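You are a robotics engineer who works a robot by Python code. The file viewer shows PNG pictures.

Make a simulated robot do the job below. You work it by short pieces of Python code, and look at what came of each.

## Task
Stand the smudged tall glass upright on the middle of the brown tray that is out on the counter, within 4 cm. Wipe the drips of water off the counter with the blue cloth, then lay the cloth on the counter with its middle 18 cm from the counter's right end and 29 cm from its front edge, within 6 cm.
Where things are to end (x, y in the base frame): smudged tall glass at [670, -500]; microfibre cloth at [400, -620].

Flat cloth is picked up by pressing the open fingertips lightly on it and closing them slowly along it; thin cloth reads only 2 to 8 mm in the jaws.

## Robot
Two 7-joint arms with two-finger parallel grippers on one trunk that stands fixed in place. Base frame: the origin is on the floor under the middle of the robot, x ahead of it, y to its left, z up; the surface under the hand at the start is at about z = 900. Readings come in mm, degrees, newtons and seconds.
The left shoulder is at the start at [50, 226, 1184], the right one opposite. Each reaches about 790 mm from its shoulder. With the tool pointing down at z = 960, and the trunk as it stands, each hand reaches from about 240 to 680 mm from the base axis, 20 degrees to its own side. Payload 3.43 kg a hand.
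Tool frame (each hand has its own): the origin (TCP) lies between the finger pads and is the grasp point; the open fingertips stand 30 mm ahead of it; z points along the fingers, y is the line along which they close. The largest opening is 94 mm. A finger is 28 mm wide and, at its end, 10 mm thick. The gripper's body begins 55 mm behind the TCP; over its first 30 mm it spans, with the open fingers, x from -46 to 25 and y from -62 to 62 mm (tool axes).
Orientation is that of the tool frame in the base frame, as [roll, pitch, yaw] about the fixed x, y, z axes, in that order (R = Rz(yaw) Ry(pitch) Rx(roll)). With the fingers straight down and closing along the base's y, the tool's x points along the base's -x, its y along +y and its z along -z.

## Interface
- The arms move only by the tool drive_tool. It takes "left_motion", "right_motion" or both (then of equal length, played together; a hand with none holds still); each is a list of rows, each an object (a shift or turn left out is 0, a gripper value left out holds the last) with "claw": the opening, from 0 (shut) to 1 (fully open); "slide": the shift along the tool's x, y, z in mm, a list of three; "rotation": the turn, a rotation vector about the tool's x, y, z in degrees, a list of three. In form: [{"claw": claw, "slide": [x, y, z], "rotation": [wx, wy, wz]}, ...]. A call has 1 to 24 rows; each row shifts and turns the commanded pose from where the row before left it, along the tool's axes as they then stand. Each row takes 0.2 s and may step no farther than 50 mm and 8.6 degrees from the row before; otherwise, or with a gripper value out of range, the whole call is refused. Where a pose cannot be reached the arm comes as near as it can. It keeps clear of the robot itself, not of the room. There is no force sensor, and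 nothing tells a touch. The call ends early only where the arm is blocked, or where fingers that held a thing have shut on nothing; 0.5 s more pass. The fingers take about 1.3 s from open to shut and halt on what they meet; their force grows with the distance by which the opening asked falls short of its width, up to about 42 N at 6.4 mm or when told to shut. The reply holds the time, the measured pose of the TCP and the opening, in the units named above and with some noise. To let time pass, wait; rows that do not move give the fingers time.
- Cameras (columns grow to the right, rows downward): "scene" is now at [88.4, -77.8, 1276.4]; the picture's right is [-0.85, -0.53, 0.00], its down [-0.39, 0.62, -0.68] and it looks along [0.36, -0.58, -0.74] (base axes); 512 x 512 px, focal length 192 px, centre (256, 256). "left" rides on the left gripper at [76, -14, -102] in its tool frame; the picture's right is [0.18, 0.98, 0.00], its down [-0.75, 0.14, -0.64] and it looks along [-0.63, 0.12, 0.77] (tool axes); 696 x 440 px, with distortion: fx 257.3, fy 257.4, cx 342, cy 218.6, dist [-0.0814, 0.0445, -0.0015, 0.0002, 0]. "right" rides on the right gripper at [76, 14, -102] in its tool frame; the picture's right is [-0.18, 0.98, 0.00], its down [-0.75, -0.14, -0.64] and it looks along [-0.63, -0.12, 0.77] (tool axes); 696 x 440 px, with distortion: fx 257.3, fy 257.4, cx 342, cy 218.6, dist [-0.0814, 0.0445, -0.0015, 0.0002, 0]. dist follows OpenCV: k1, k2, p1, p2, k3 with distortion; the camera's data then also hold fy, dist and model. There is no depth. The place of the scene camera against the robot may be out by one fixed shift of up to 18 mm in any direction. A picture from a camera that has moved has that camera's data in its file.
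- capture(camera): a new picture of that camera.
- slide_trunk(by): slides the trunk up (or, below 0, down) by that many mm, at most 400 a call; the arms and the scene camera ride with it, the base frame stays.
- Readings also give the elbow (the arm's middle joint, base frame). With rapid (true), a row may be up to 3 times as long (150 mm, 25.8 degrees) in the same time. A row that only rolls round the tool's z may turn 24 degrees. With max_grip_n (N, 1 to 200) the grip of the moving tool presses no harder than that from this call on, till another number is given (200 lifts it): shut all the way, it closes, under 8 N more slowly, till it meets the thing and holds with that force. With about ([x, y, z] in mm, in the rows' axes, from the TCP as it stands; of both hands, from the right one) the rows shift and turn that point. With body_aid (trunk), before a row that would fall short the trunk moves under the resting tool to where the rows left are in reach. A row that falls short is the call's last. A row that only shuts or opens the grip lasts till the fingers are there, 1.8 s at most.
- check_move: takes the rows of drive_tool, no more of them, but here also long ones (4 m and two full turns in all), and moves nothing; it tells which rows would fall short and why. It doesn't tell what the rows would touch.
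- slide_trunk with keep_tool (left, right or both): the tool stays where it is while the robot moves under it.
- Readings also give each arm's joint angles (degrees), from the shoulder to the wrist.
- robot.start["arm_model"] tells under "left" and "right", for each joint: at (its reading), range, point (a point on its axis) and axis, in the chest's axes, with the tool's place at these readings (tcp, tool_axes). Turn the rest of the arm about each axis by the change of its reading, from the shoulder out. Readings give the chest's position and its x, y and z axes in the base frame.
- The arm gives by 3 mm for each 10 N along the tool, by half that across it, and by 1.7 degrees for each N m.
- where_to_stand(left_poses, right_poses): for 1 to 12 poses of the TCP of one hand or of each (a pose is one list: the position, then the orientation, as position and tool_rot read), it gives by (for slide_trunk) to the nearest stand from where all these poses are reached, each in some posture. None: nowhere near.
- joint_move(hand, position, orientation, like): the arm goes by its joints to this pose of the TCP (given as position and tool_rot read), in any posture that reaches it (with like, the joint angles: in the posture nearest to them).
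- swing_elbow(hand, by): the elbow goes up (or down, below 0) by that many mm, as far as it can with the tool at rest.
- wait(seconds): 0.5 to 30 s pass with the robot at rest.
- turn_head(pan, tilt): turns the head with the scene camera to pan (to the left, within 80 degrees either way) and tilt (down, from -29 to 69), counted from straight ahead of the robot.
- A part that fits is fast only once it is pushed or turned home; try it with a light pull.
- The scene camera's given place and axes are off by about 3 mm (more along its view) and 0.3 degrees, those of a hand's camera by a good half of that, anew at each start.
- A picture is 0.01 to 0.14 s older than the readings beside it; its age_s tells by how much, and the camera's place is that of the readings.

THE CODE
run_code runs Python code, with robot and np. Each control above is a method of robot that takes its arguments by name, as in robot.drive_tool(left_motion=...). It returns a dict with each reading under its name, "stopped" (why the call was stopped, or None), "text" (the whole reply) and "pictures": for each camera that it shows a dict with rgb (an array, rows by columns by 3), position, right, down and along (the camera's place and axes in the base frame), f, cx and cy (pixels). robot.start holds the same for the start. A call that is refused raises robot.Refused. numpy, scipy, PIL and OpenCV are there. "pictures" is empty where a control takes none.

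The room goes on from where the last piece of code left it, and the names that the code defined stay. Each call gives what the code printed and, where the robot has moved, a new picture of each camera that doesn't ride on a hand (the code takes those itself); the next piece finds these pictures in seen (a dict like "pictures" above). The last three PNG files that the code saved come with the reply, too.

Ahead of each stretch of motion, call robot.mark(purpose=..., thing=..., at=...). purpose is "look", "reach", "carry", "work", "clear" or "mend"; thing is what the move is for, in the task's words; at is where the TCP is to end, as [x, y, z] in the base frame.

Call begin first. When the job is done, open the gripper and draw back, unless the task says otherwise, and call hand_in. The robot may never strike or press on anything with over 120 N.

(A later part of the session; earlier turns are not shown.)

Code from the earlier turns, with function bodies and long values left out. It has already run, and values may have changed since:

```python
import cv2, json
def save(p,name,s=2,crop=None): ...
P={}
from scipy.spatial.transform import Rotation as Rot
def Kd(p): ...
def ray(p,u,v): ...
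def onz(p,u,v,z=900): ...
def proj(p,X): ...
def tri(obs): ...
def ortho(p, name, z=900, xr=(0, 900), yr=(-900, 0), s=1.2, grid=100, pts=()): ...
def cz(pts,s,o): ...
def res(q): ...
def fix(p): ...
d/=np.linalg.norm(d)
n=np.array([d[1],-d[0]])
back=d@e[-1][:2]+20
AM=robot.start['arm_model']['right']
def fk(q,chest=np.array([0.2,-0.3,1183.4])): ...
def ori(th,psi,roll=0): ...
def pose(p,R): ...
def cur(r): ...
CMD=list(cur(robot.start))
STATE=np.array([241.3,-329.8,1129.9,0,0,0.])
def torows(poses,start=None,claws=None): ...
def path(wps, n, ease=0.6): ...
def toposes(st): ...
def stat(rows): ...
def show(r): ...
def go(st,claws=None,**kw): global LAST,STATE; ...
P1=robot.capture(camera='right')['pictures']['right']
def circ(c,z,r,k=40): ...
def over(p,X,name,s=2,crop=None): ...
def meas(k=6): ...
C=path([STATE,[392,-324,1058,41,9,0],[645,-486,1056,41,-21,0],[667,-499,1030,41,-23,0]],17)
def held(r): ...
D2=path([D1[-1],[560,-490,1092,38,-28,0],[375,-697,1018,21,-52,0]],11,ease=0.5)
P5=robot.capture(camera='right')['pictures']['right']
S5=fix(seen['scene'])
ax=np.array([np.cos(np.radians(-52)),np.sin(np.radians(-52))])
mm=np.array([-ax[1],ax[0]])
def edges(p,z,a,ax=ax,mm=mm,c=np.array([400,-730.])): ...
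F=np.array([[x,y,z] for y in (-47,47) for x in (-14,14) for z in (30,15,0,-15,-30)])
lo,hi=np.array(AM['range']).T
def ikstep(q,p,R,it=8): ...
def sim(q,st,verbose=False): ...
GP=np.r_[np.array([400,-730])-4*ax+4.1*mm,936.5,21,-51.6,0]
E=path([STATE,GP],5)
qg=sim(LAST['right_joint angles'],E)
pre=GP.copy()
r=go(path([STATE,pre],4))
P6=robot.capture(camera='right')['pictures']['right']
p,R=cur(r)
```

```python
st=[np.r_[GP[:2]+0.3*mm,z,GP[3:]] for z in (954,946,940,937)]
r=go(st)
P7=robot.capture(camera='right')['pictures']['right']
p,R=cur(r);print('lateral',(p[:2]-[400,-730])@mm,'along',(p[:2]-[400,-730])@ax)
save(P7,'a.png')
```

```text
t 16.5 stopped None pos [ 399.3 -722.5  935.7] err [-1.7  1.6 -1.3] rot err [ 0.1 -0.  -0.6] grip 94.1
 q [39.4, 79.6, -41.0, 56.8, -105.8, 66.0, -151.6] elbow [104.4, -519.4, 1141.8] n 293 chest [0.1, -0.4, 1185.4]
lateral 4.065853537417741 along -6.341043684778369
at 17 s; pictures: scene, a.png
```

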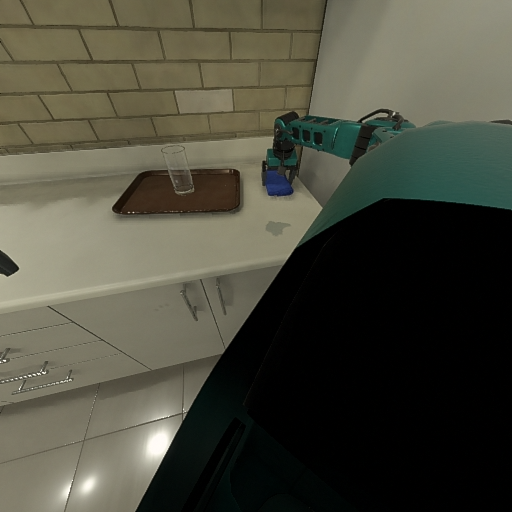

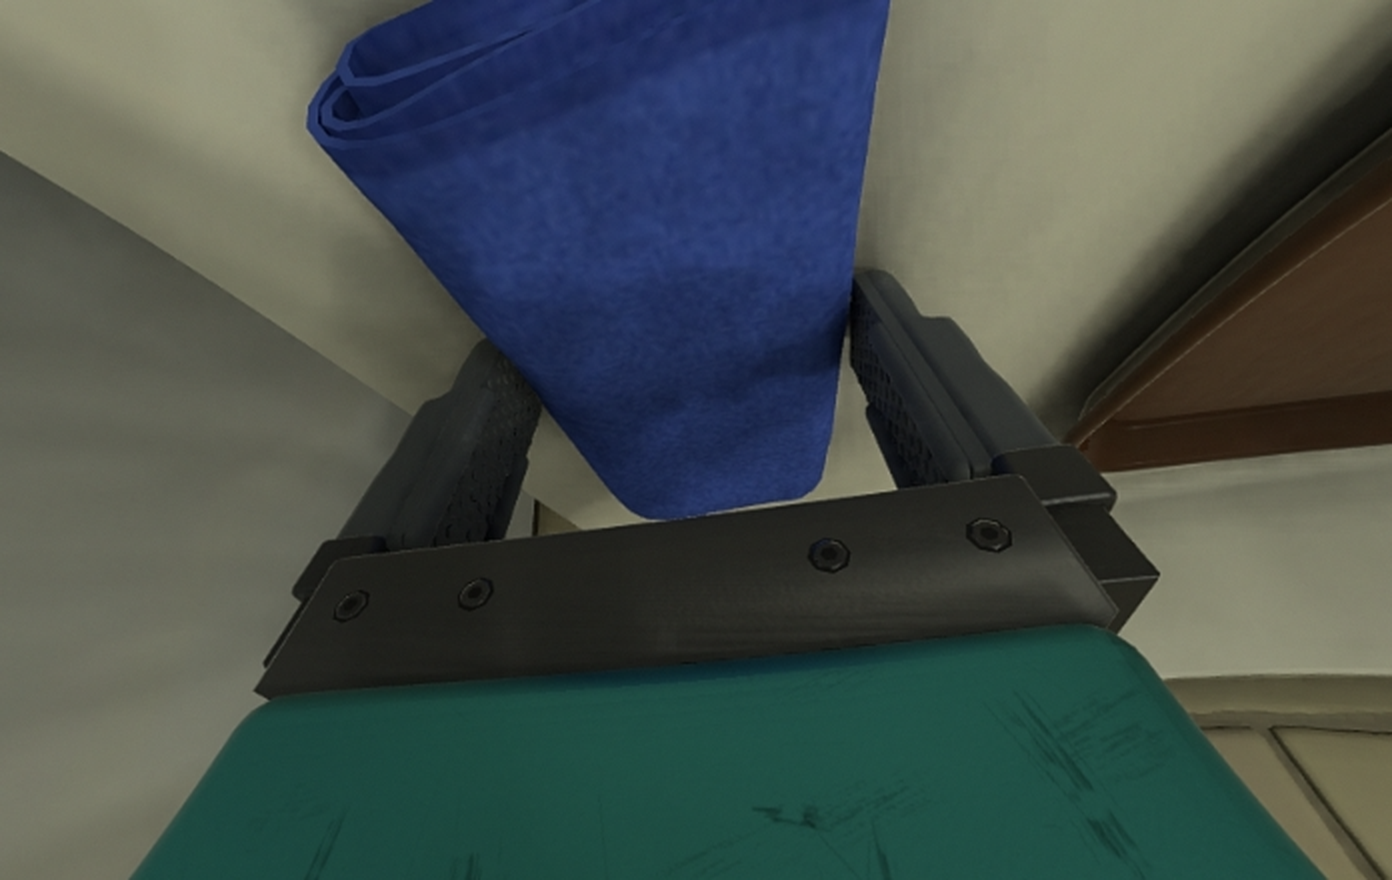

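```python
s=STATE.copy();s[2]+=2.5
r=go([s,s,s,s],claws=[1,0.92,0.85,0.78],max_grip_n=30)
P8=robot.capture(camera='right')['pictures']['right'];save(P8,'a.png')
```

```text
t 18.0 stopped None pos [ 400.7 -723.3  937.3] err [-0.3  0.8 -2.2] rot err [ 0.1 -0.  -0.1] grip 72.2
 q [39.5, 79.9, -40.9, 57.0, -105.6, 66.1, -152.2] elbow [104.7, -522.9, 1141.8] n 296 chest [-0.0, -0.4, 1185.4]
at 18 s; pictures: scene, a.png
```

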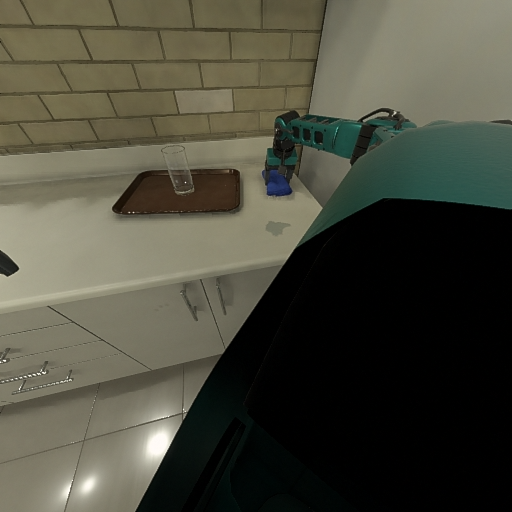

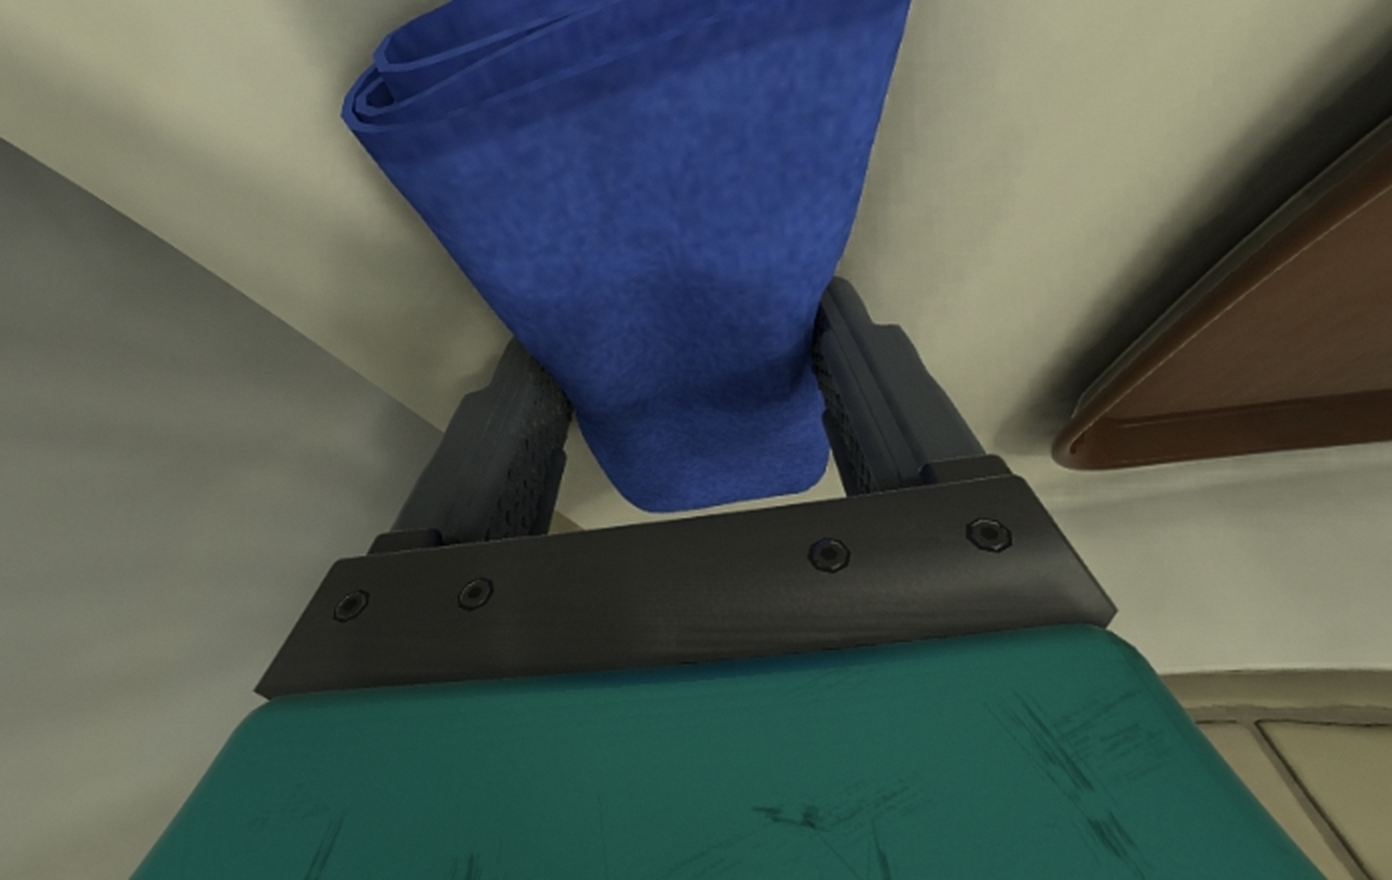

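```python
s=STATE.copy()
r=go([s,s,s,s],claws=[0.7,0.62,0.54,0.46])
P9=robot.capture(camera='right')['pictures']['right'];save(P9,'a.png')
save(robot.capture(camera='scene')['pictures']['scene'],'b.png',10,(230,140,330,245))
```

```text
t 20.2 stopped None pos [ 400.  -722.2  936.9] err [-1.   1.9 -2.6] rot err [ 0. -0.  0.] grip 41.7
 q [39.4, 80.0, -40.9, 57.2, -105.6, 66.1, -152.0] elbow [100.9, -521.5, 1143.5] n 297 chest [-0.0, -0.3, 1185.4]
at 20 s; pictures: scene, a.png, b.png
```

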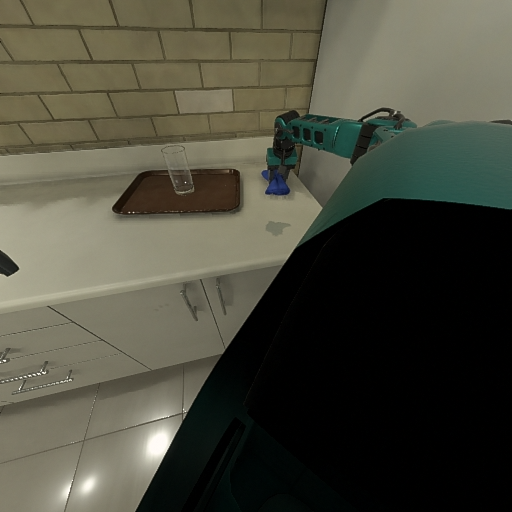

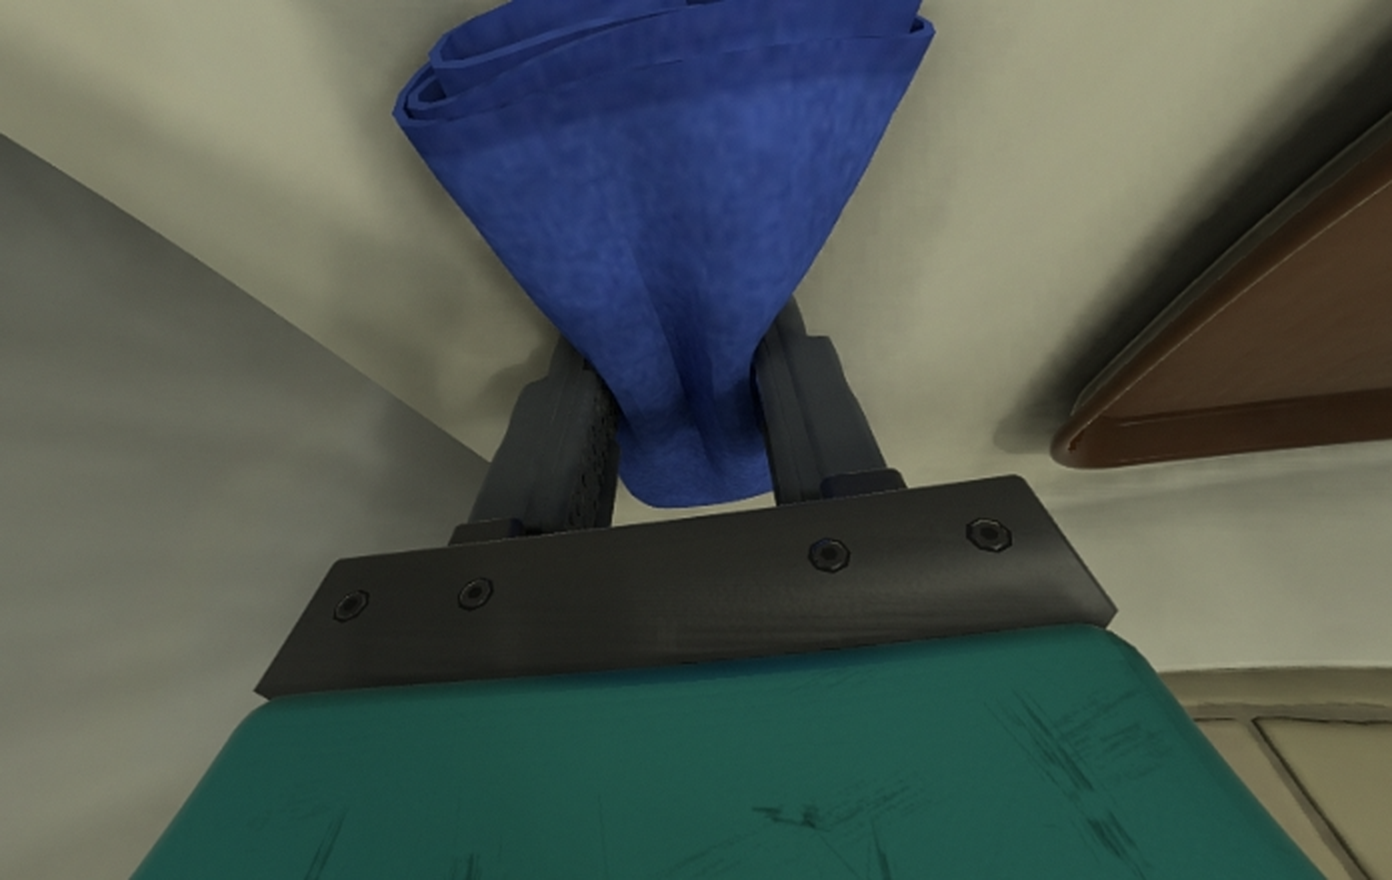

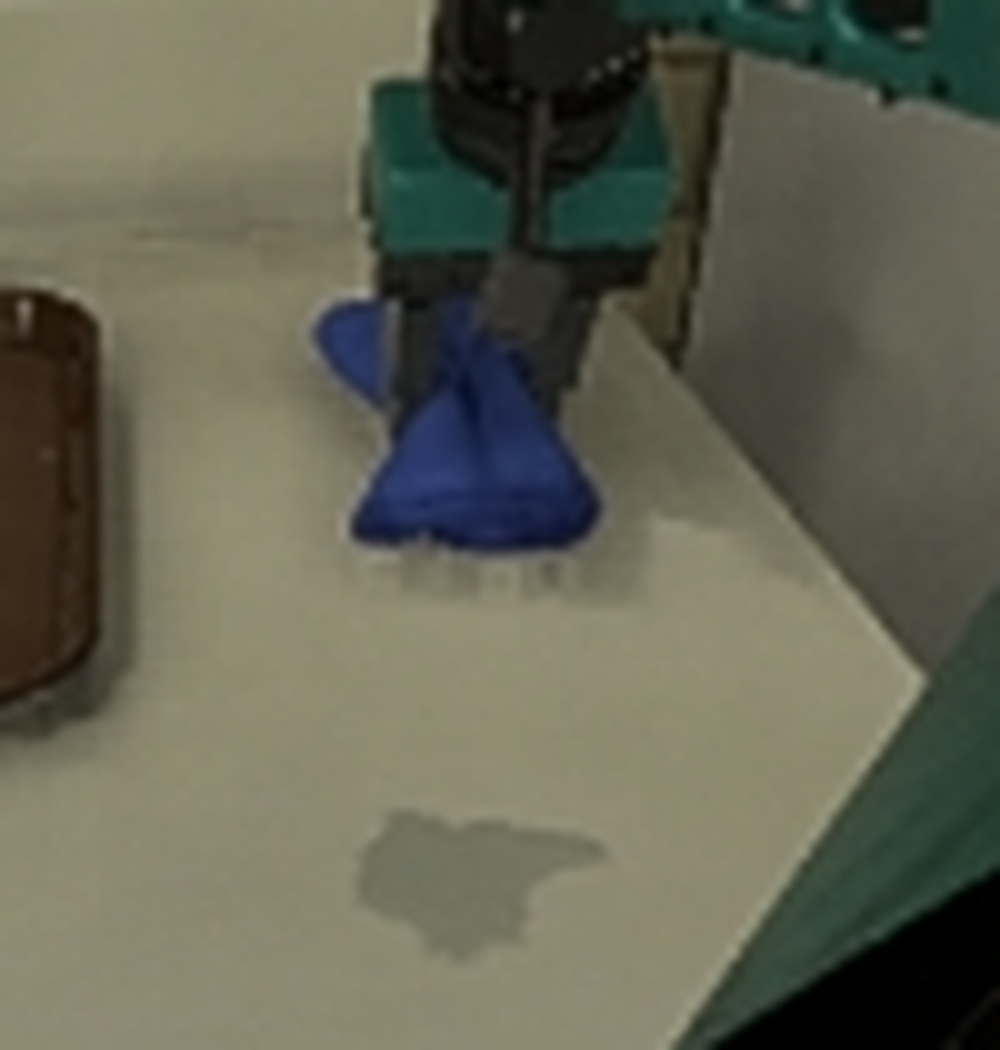

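```python
r=go([s]*5,claws=[0.38,0.3,0.22,0.14,0.0],max_grip_n=25)
P10=robot.capture(camera='right')['pictures']['right'];save(P10,'a.png')
save(robot.capture(camera='scene')['pictures']['scene'],'b.png',10,(230,140,330,245))
ortho(P['right'],'o1.png',z=900.7,xr=(150,450),yr=(-680,-350),s=3,grid=50);
```

```text
t 22.8 stopped None pos [ 399.6 -722.5  938.5] err [-1.4  1.6 -1. ] rot err [ 0.1 -0.  -0.2] grip 16.0
 q [39.6, 79.9, -40.8, 57.0, -105.6, 66.4, -152.2] elbow [103.8, -520.7, 1143.0] n 295 chest [-0.1, -0.2, 1185.4]
at 23 s; pictures: scene, a.png, b.png, o1.png
```

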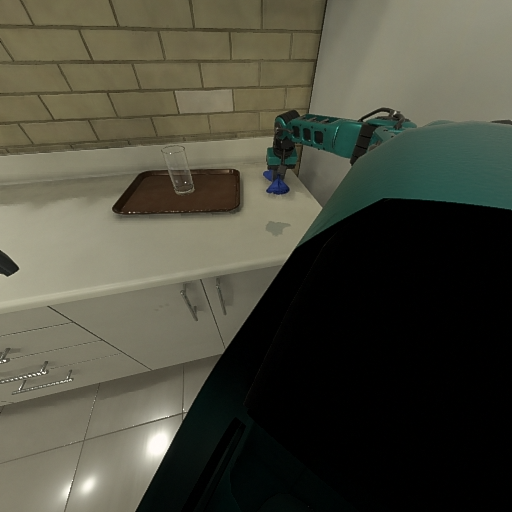

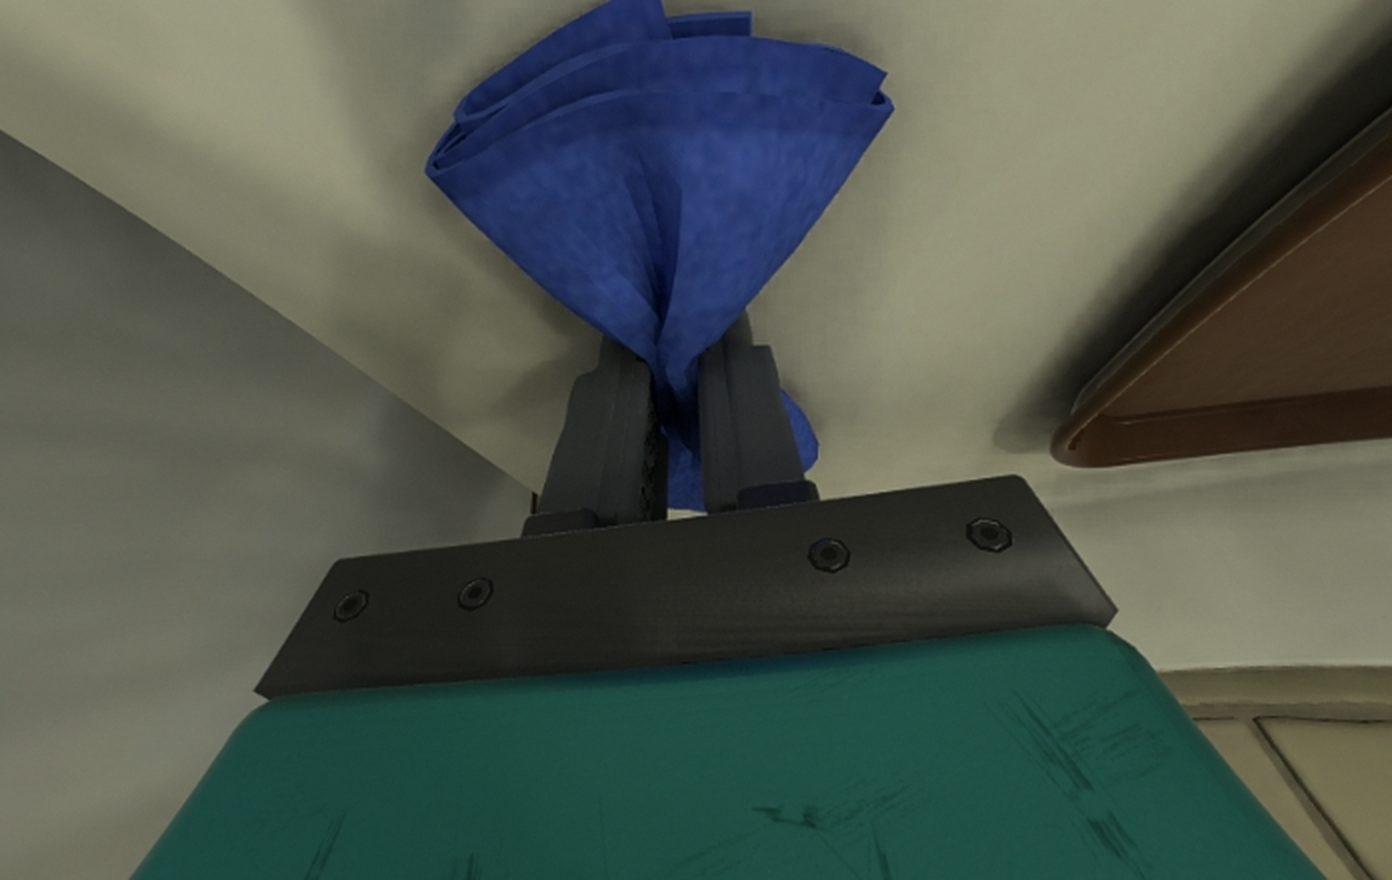

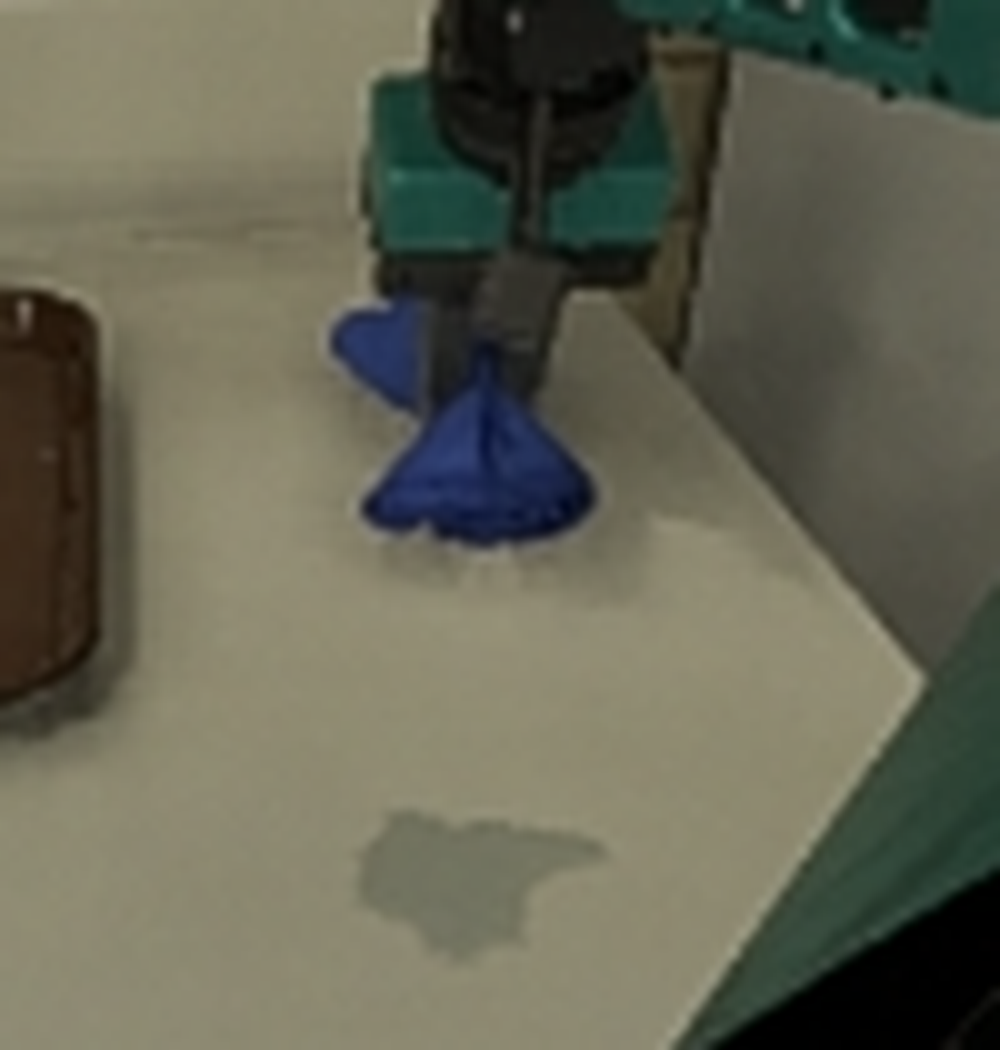

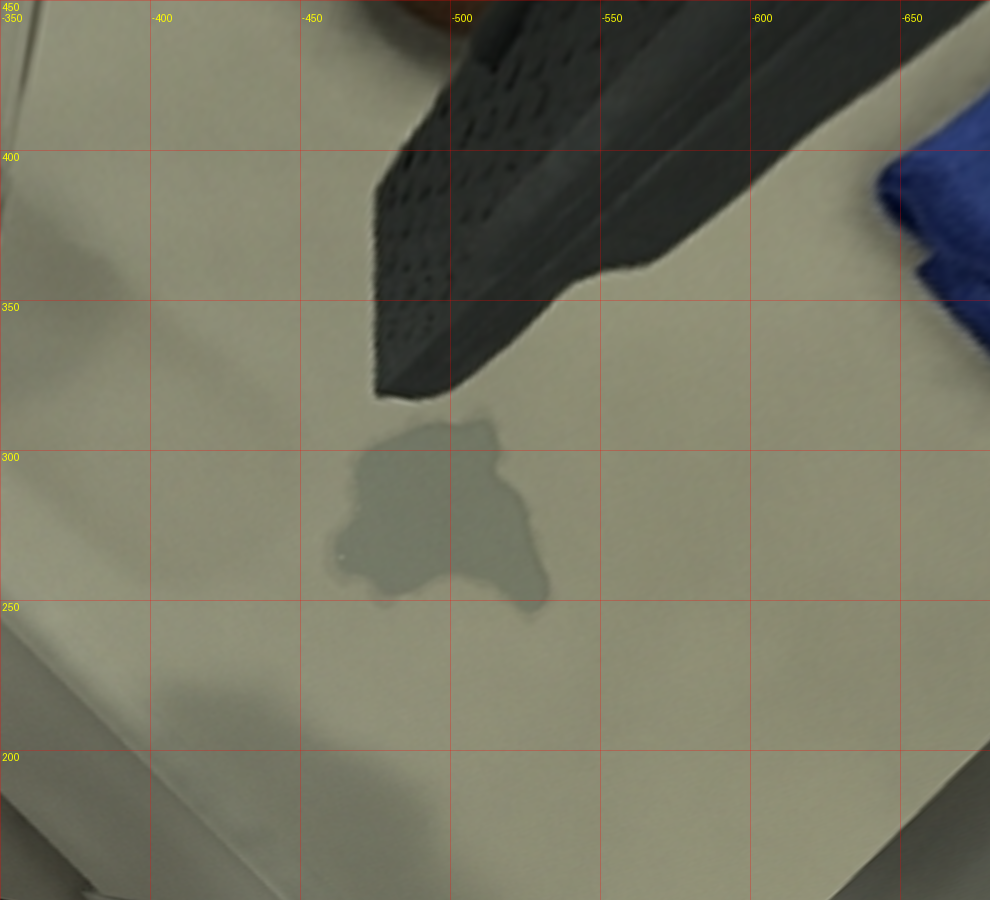

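```python
PC=np.array([279,-495.])
def wp(a,l,z,yaw=-51.6): return np.r_[PC+a*ax+l*mm,z,21,yaw,0]
ZW=936.5
up=STATE.copy();up[:2]+=-22*ax;up[2]+=28
T=path([STATE,up,wp(105,-30,962),wp(70,-32,ZW)],9)
W=np.vstack([path([T[-1],wp(-45,-30,ZW)],5),path([wp(-45,-30,ZW),wp(-35,-10,ZW),wp(45,-6,ZW)],5),path([wp(45,-6,ZW),wp(35,15,ZW),wp(-45,18,ZW)],5)])
rows=torows(toposes(np.vstack([T,W])));print(stat(rows),robot.check_move(right_motion=rows)['text'])
q=LAST['right_joint angles']
for s_ in np.vstack([T,W]): q=sim(q,[s_])
```

```text
(np.float64(40.8), np.float64(0.0)) every row is in reach
[ 398. -720.  951.   21.  -52.    0.] [  40.   82.  -41.   59. -105.   68. -151.] [  98. -525. 1149.] n 301
[ 391. -712.  965.   21.  -52.    0.] [  38.   85.  -41.   64. -103.   68. -149.] [  86. -528. 1163.] n 312
[ 380. -696.  967.   21.  -52.    0.] [  34.   90.  -42.   72.  -99.   65. -144.] [  69. -530. 1183.] n 326
[ 363. -667.  967.   21.  -52.    0.] [  30.   98.  -46.   83.  -96.   59. -136.] [  48. -529. 1215.] n 340
[ 343. -632.  965.   21.  -52.    0.] [  28.  105.  -50.   95.  -95.   54. -127.] [  31. -523. 1247.] n 348
[ 325. -603.  963.   21.  -52.    0.] [  28.  110.  -54.  104.  -97.   51. -120.] [  19. -517. 1267.] n 352
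[ 312. -586.  957.   21.  -52.    0.] [  28.  112.  -56.  109. -100.   49. -115.] [  13. -513. 1278.] n 354
[ 302. -575.  945.   21.  -52.    0.] [  28.  113.  -58.  112. -103.   47. -111.] [  12. -512. 1280.] n 354
[ 297. -570.  936.   21.  -52.    0.] [  27.  113.  -60.  113. -105.   45. -109.] [  12. -512. 1280.] n 354
[ 287. -557.  936.   21.  -52.    0.] [  27.  115.  -61.  117. -107.   45. -105.] [   7. -509. 1288.] n 355
[ 271. -536.  936.   21.  -52.    0.] [  28.  118.  -63.  123. -111.   44. -100.] [   0. -504. 1298.] n 356
[ 253. -512.  936.   21.  -52.    0.] [  29.  120.  -65.  130. -116.   44.  -93.] [  -8. -498. 1307.] n 357
[ 237. -491.  936.   21.  -52.    0.] [  29.  122.  -68.  135. -121.   44.  -88.] [ -14. -494. 1313.] n 359
[ 228. -478.  936.   21.  -52.    0.] [  30.  123.  -69.  138. -124.   45.  -84.] [ -18. -491. 1316.] n 360
[ 239. -474.  936.   21.  -52.    0.] [  30.  121.  -67.  138. -123.   48.  -84.] [ -12. -497. 1308.] n 360
[ 256. -475.  936.   21.  -52.    0.] [  29.  117.  -63.  135. -121.   50.  -85.] [  -2. -504. 1296.] n 358
[ 276. -489.  936.   21.  -52.    0.] [  28.  115.  -60.  130. -117.   51.  -90.] [   6. -509. 1286.] n 356
[ 293. -514.  936.   21.  -52.    0.] [  28.  113.  -58.  124. -113.   51.  -96.] [  12. -512. 1279.] n 354
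[ 302. -534.  936.   21.  -52.    0.] [  28.  112.  -58.  119. -110.   50. -101.] [  15. -514. 1274.] n 353
[ 309. -524.  936.   21.  -52.    0.] [  27.  110.  -56.  120. -111.   52.  -99.] [  20. -517. 1267.] n 352
[ 312. -507.  936.   21.  -52.    0.] [  27.  109.  -54.  122. -113.   55.  -96.] [  23. -519. 1261.] n 351
[ 302. -484.  936.   21.  -52.    0.] [  27.  109.  -55.  127. -116.   57.  -91.] [  22. -518. 1264.] n 351
[ 282. -462.  936.   21.  -52.    0.] [  28.  111.  -57.  134. -119.   57.  -85.] [  16. -515. 1273.] n 353
[ 265. -448.  936.   21.  -52.    0.] [  28.  113.  -59.  138. -122.   57.  -81.] [  11. -511. 1281.] n 354
at 23 s; pictures: scene
```

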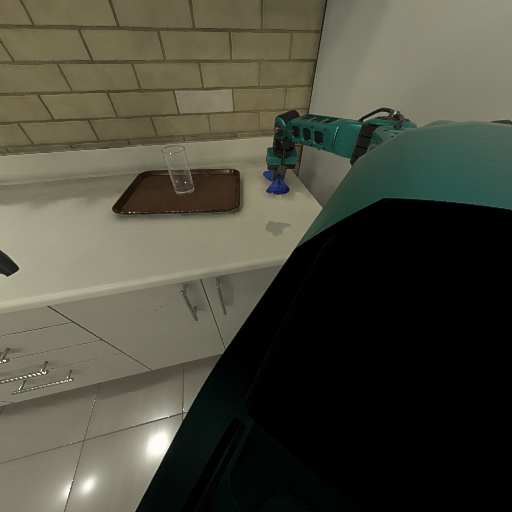

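```python
robot.mark(purpose='carry',thing='blue cloth',at=[float(x) for x in T[-1][:3].round()])
r=go(T)
P11=robot.capture(camera='right')['pictures']['right'];save(P11,'a.png')
save(robot.capture(camera='scene')['pictures']['scene'],'b.png',10,(230,160,330,265))
```

```text
t 25.0 stopped None pos [ 296.6 -567.8  938.9] err [-0.3  2.1  2.4] rot err [-0.2 -0.2 -0. ] grip 15.2
 q [29.9, 112.9, -61.3, 114.0, -106.3, 46.4, -108.3] elbow [7.1, -512.4, 1278.3] n 357 chest [-0.1, 0.7, 1183.1]
at 25 s; pictures: scene, a.png, b.png
```

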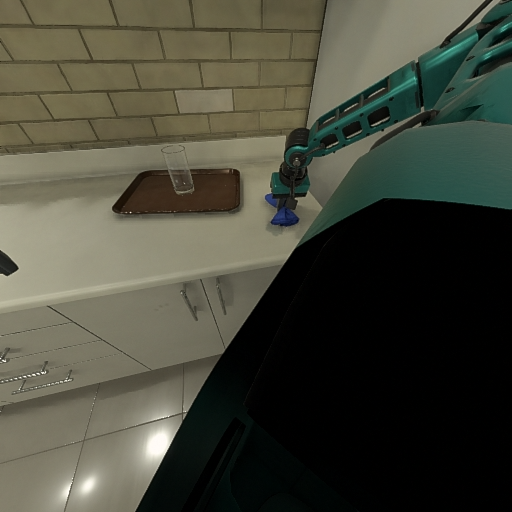

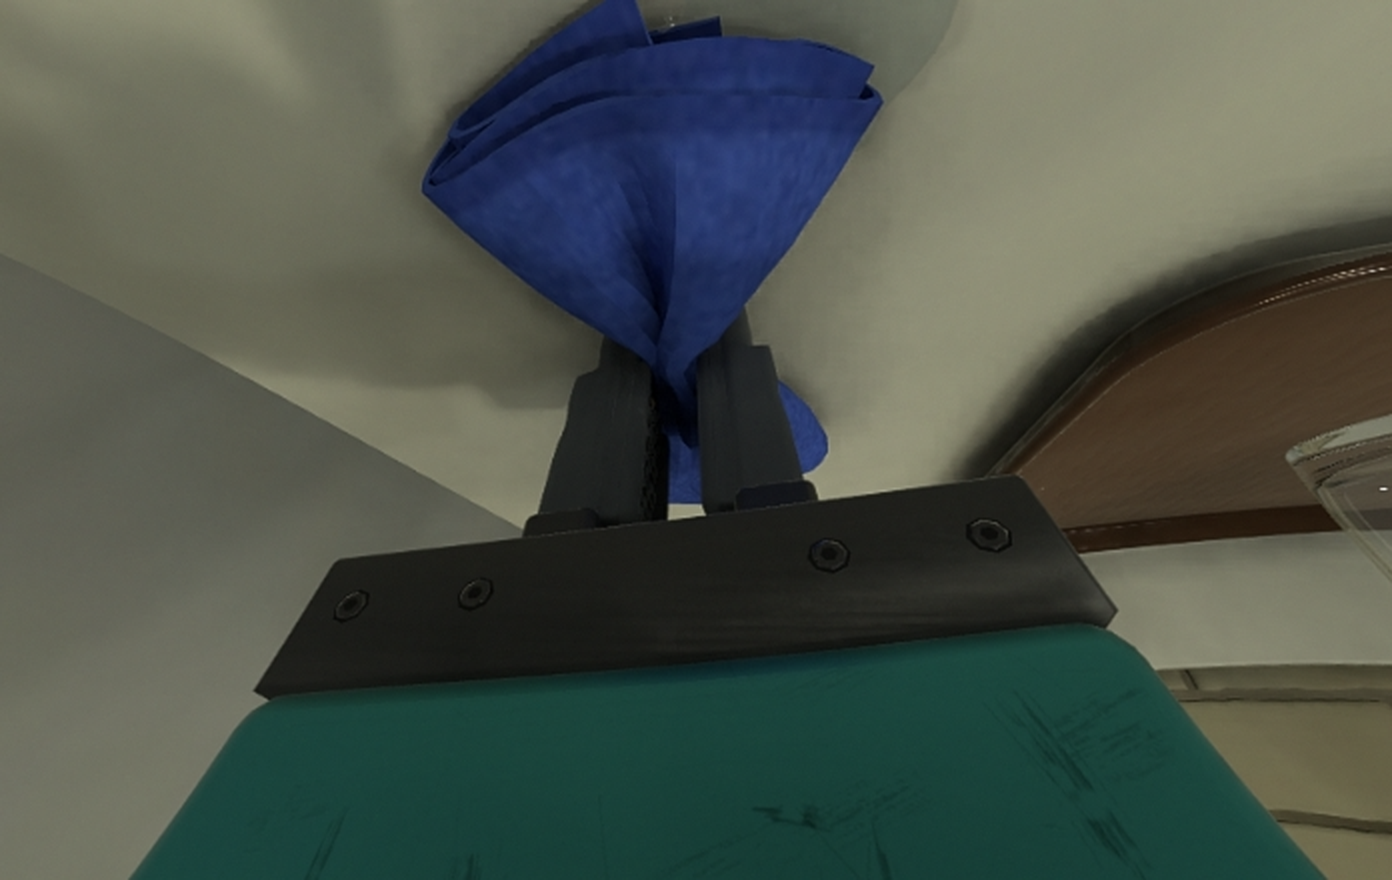

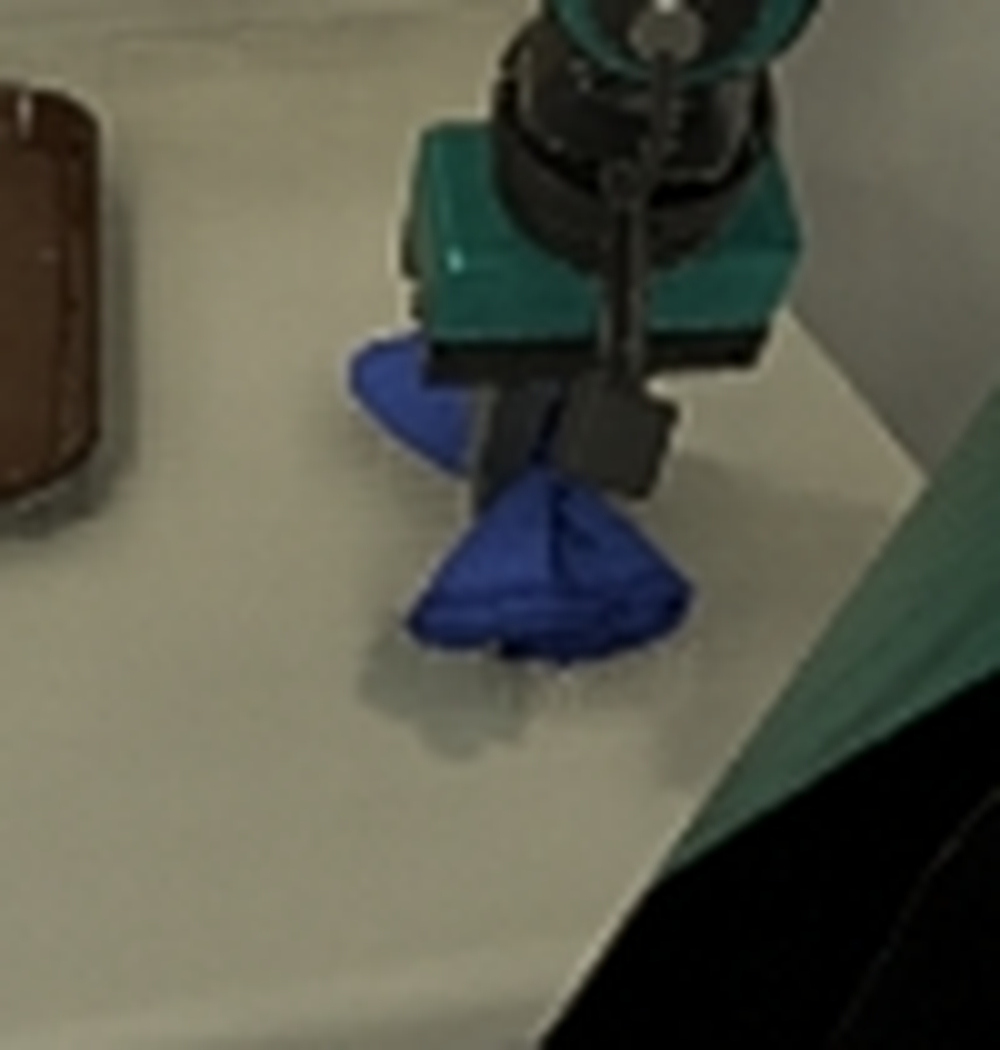

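```python
W=np.vstack([path([T[-1],wp(-42,-30,ZW)],6),path([wp(-42,-30,ZW),wp(-34,-10,ZW),wp(45,-4,ZW)],6),path([wp(45,-4,ZW),wp(35,17,ZW),wp(-42,19,ZW)],6),path([wp(-42,19,ZW),wp(-32,4,ZW),wp(70,0,ZW)],6)])
print(stat(torows(toposes(W))))
robot.mark(purpose='work',thing='drips of water',at=[float(x) for x in W[-1][:3].round()])
r=go(W)
P12=robot.capture(camera='right')['pictures']['right'];save(P12,'a.png')
save(robot.capture(camera='scene')['pictures']['scene'],'b.png',10,(230,160,330,265))
```

```text
(np.float64(28.6), np.float64(0.0))
t 30.5 stopped None pos [ 322.6 -546.8  938.5] err [0.5 3.4 2. ] rot err [ 0.   0.1 -0.1] grip 15.2
 q [28.3, 107.7, -54.9, 113.8, -108.2, 53.2, -105.1] elbow [21.5, -520.3, 1256.1] n 353 chest [-0.4, 0.8, 1182.7]
at 30 s; pictures: scene, a.png, b.png
```

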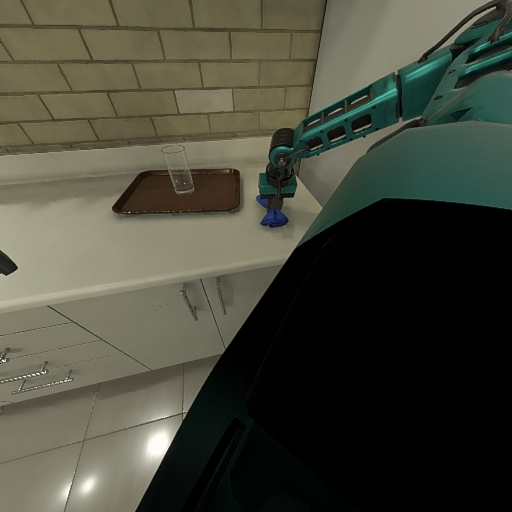

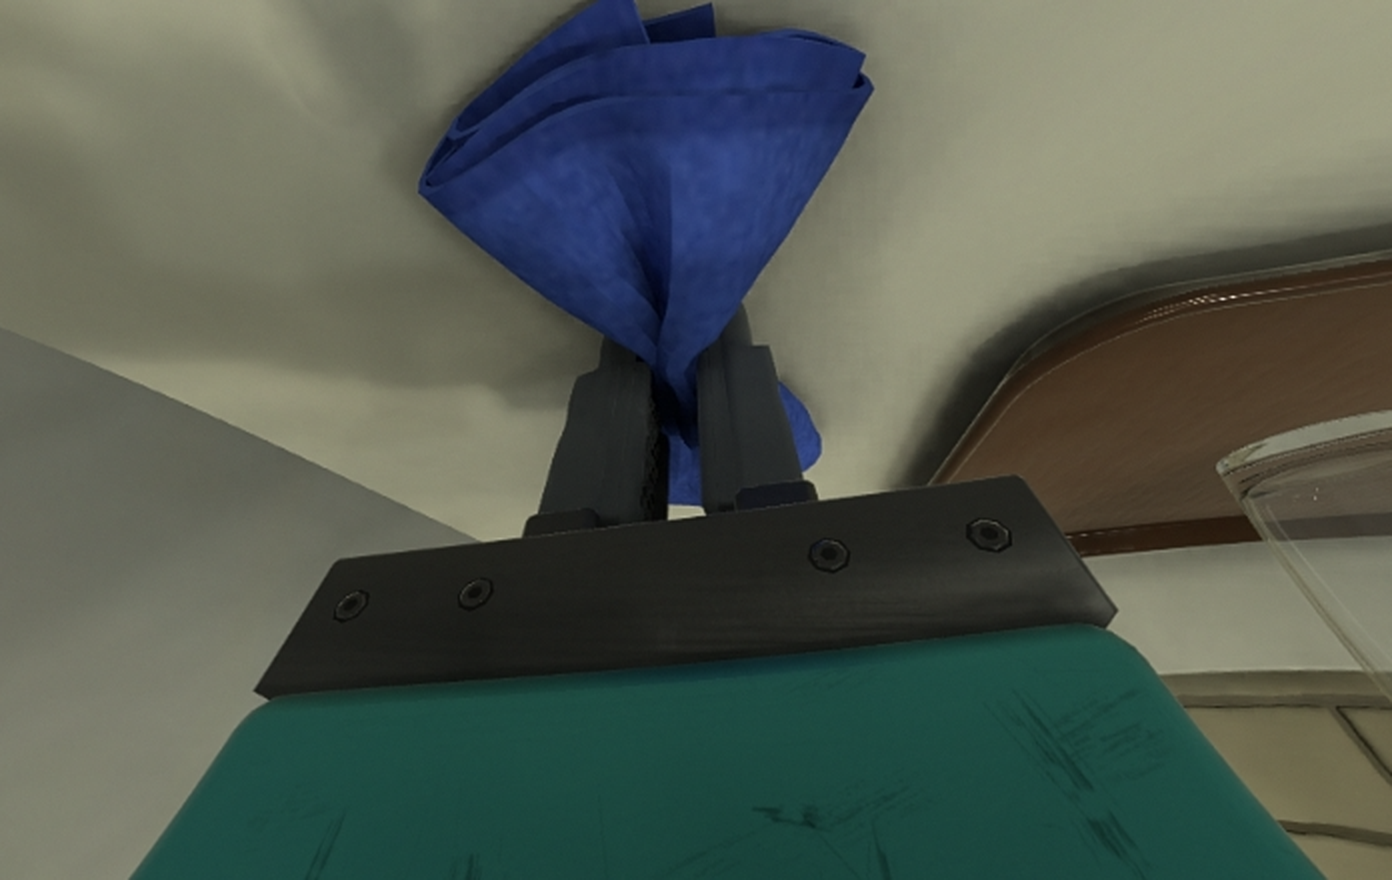

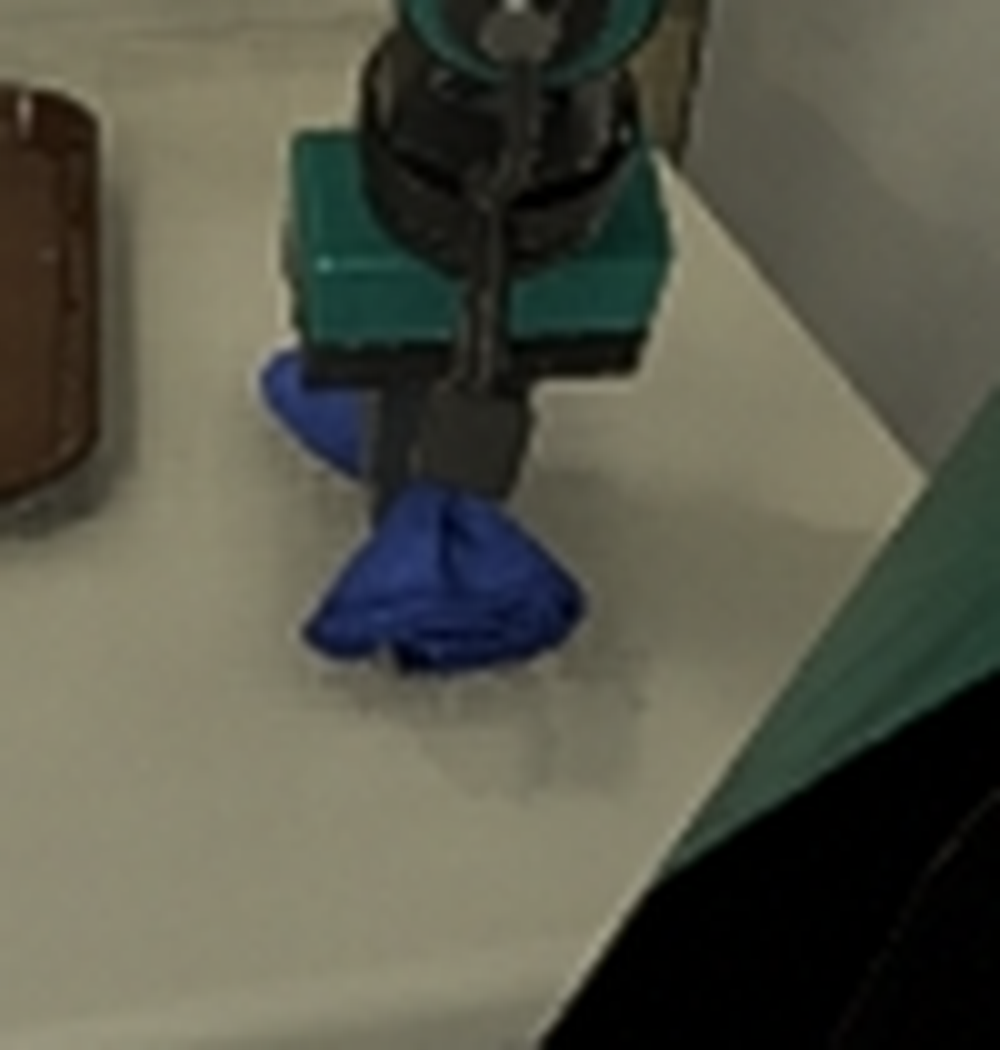

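```python
PL=np.r_[np.array([400,-620])-10*ax-4*mm,939,21,-53,0]
u1=STATE.copy();u1[:2]+=0.2*(PL[:2]-STATE[:2]);u1[2]=958
u2=PL.copy();u2[:2]-=0.15*(PL[:2]-STATE[:2]);u2[2]=956
robot.mark(purpose='carry',thing='blue cloth',at=[float(x) for x in PL[:3].round()])
r=go(path([STATE,u1,u2,PL],7))
def avg(cam,k=8):
    ps=[robot.capture(camera=cam)['pictures'][cam] for _ in range(k)]
    q=dict(ps[-1]);q['rgb']=np.mean([p['rgb'].astype(float) for p in ps],0);return q
S13=fix(avg('scene'));save(S13,'b.png',10,(220,165,330,270))
q=dict(S13);g=S13['rgb'];m0=np.median(g[215:245,255:295],axis=(0,1));q['rgb']=np.clip((g-m0)*5+128,0,255);save(q,'c.png',10,(220,165,330,270))
P13=robot.capture(camera='right')['pictures']['right'];save(P13,'a.png')
```

```text
t 32.3 stopped None pos [ 390.4 -611.3  940.1] err [-0.3  3.3  1.1] rot err [-0.1  0.   0.2] grip 15.2
 q [31.7, 91.7, -45.6, 89.6, -106.6, 63.9, -122.4] elbow [64.4, -528.5, 1187.9] n 328 chest [-0.1, 0.4, 1183.6]
at 32 s; pictures: scene, b.png, c.png, a.png
```

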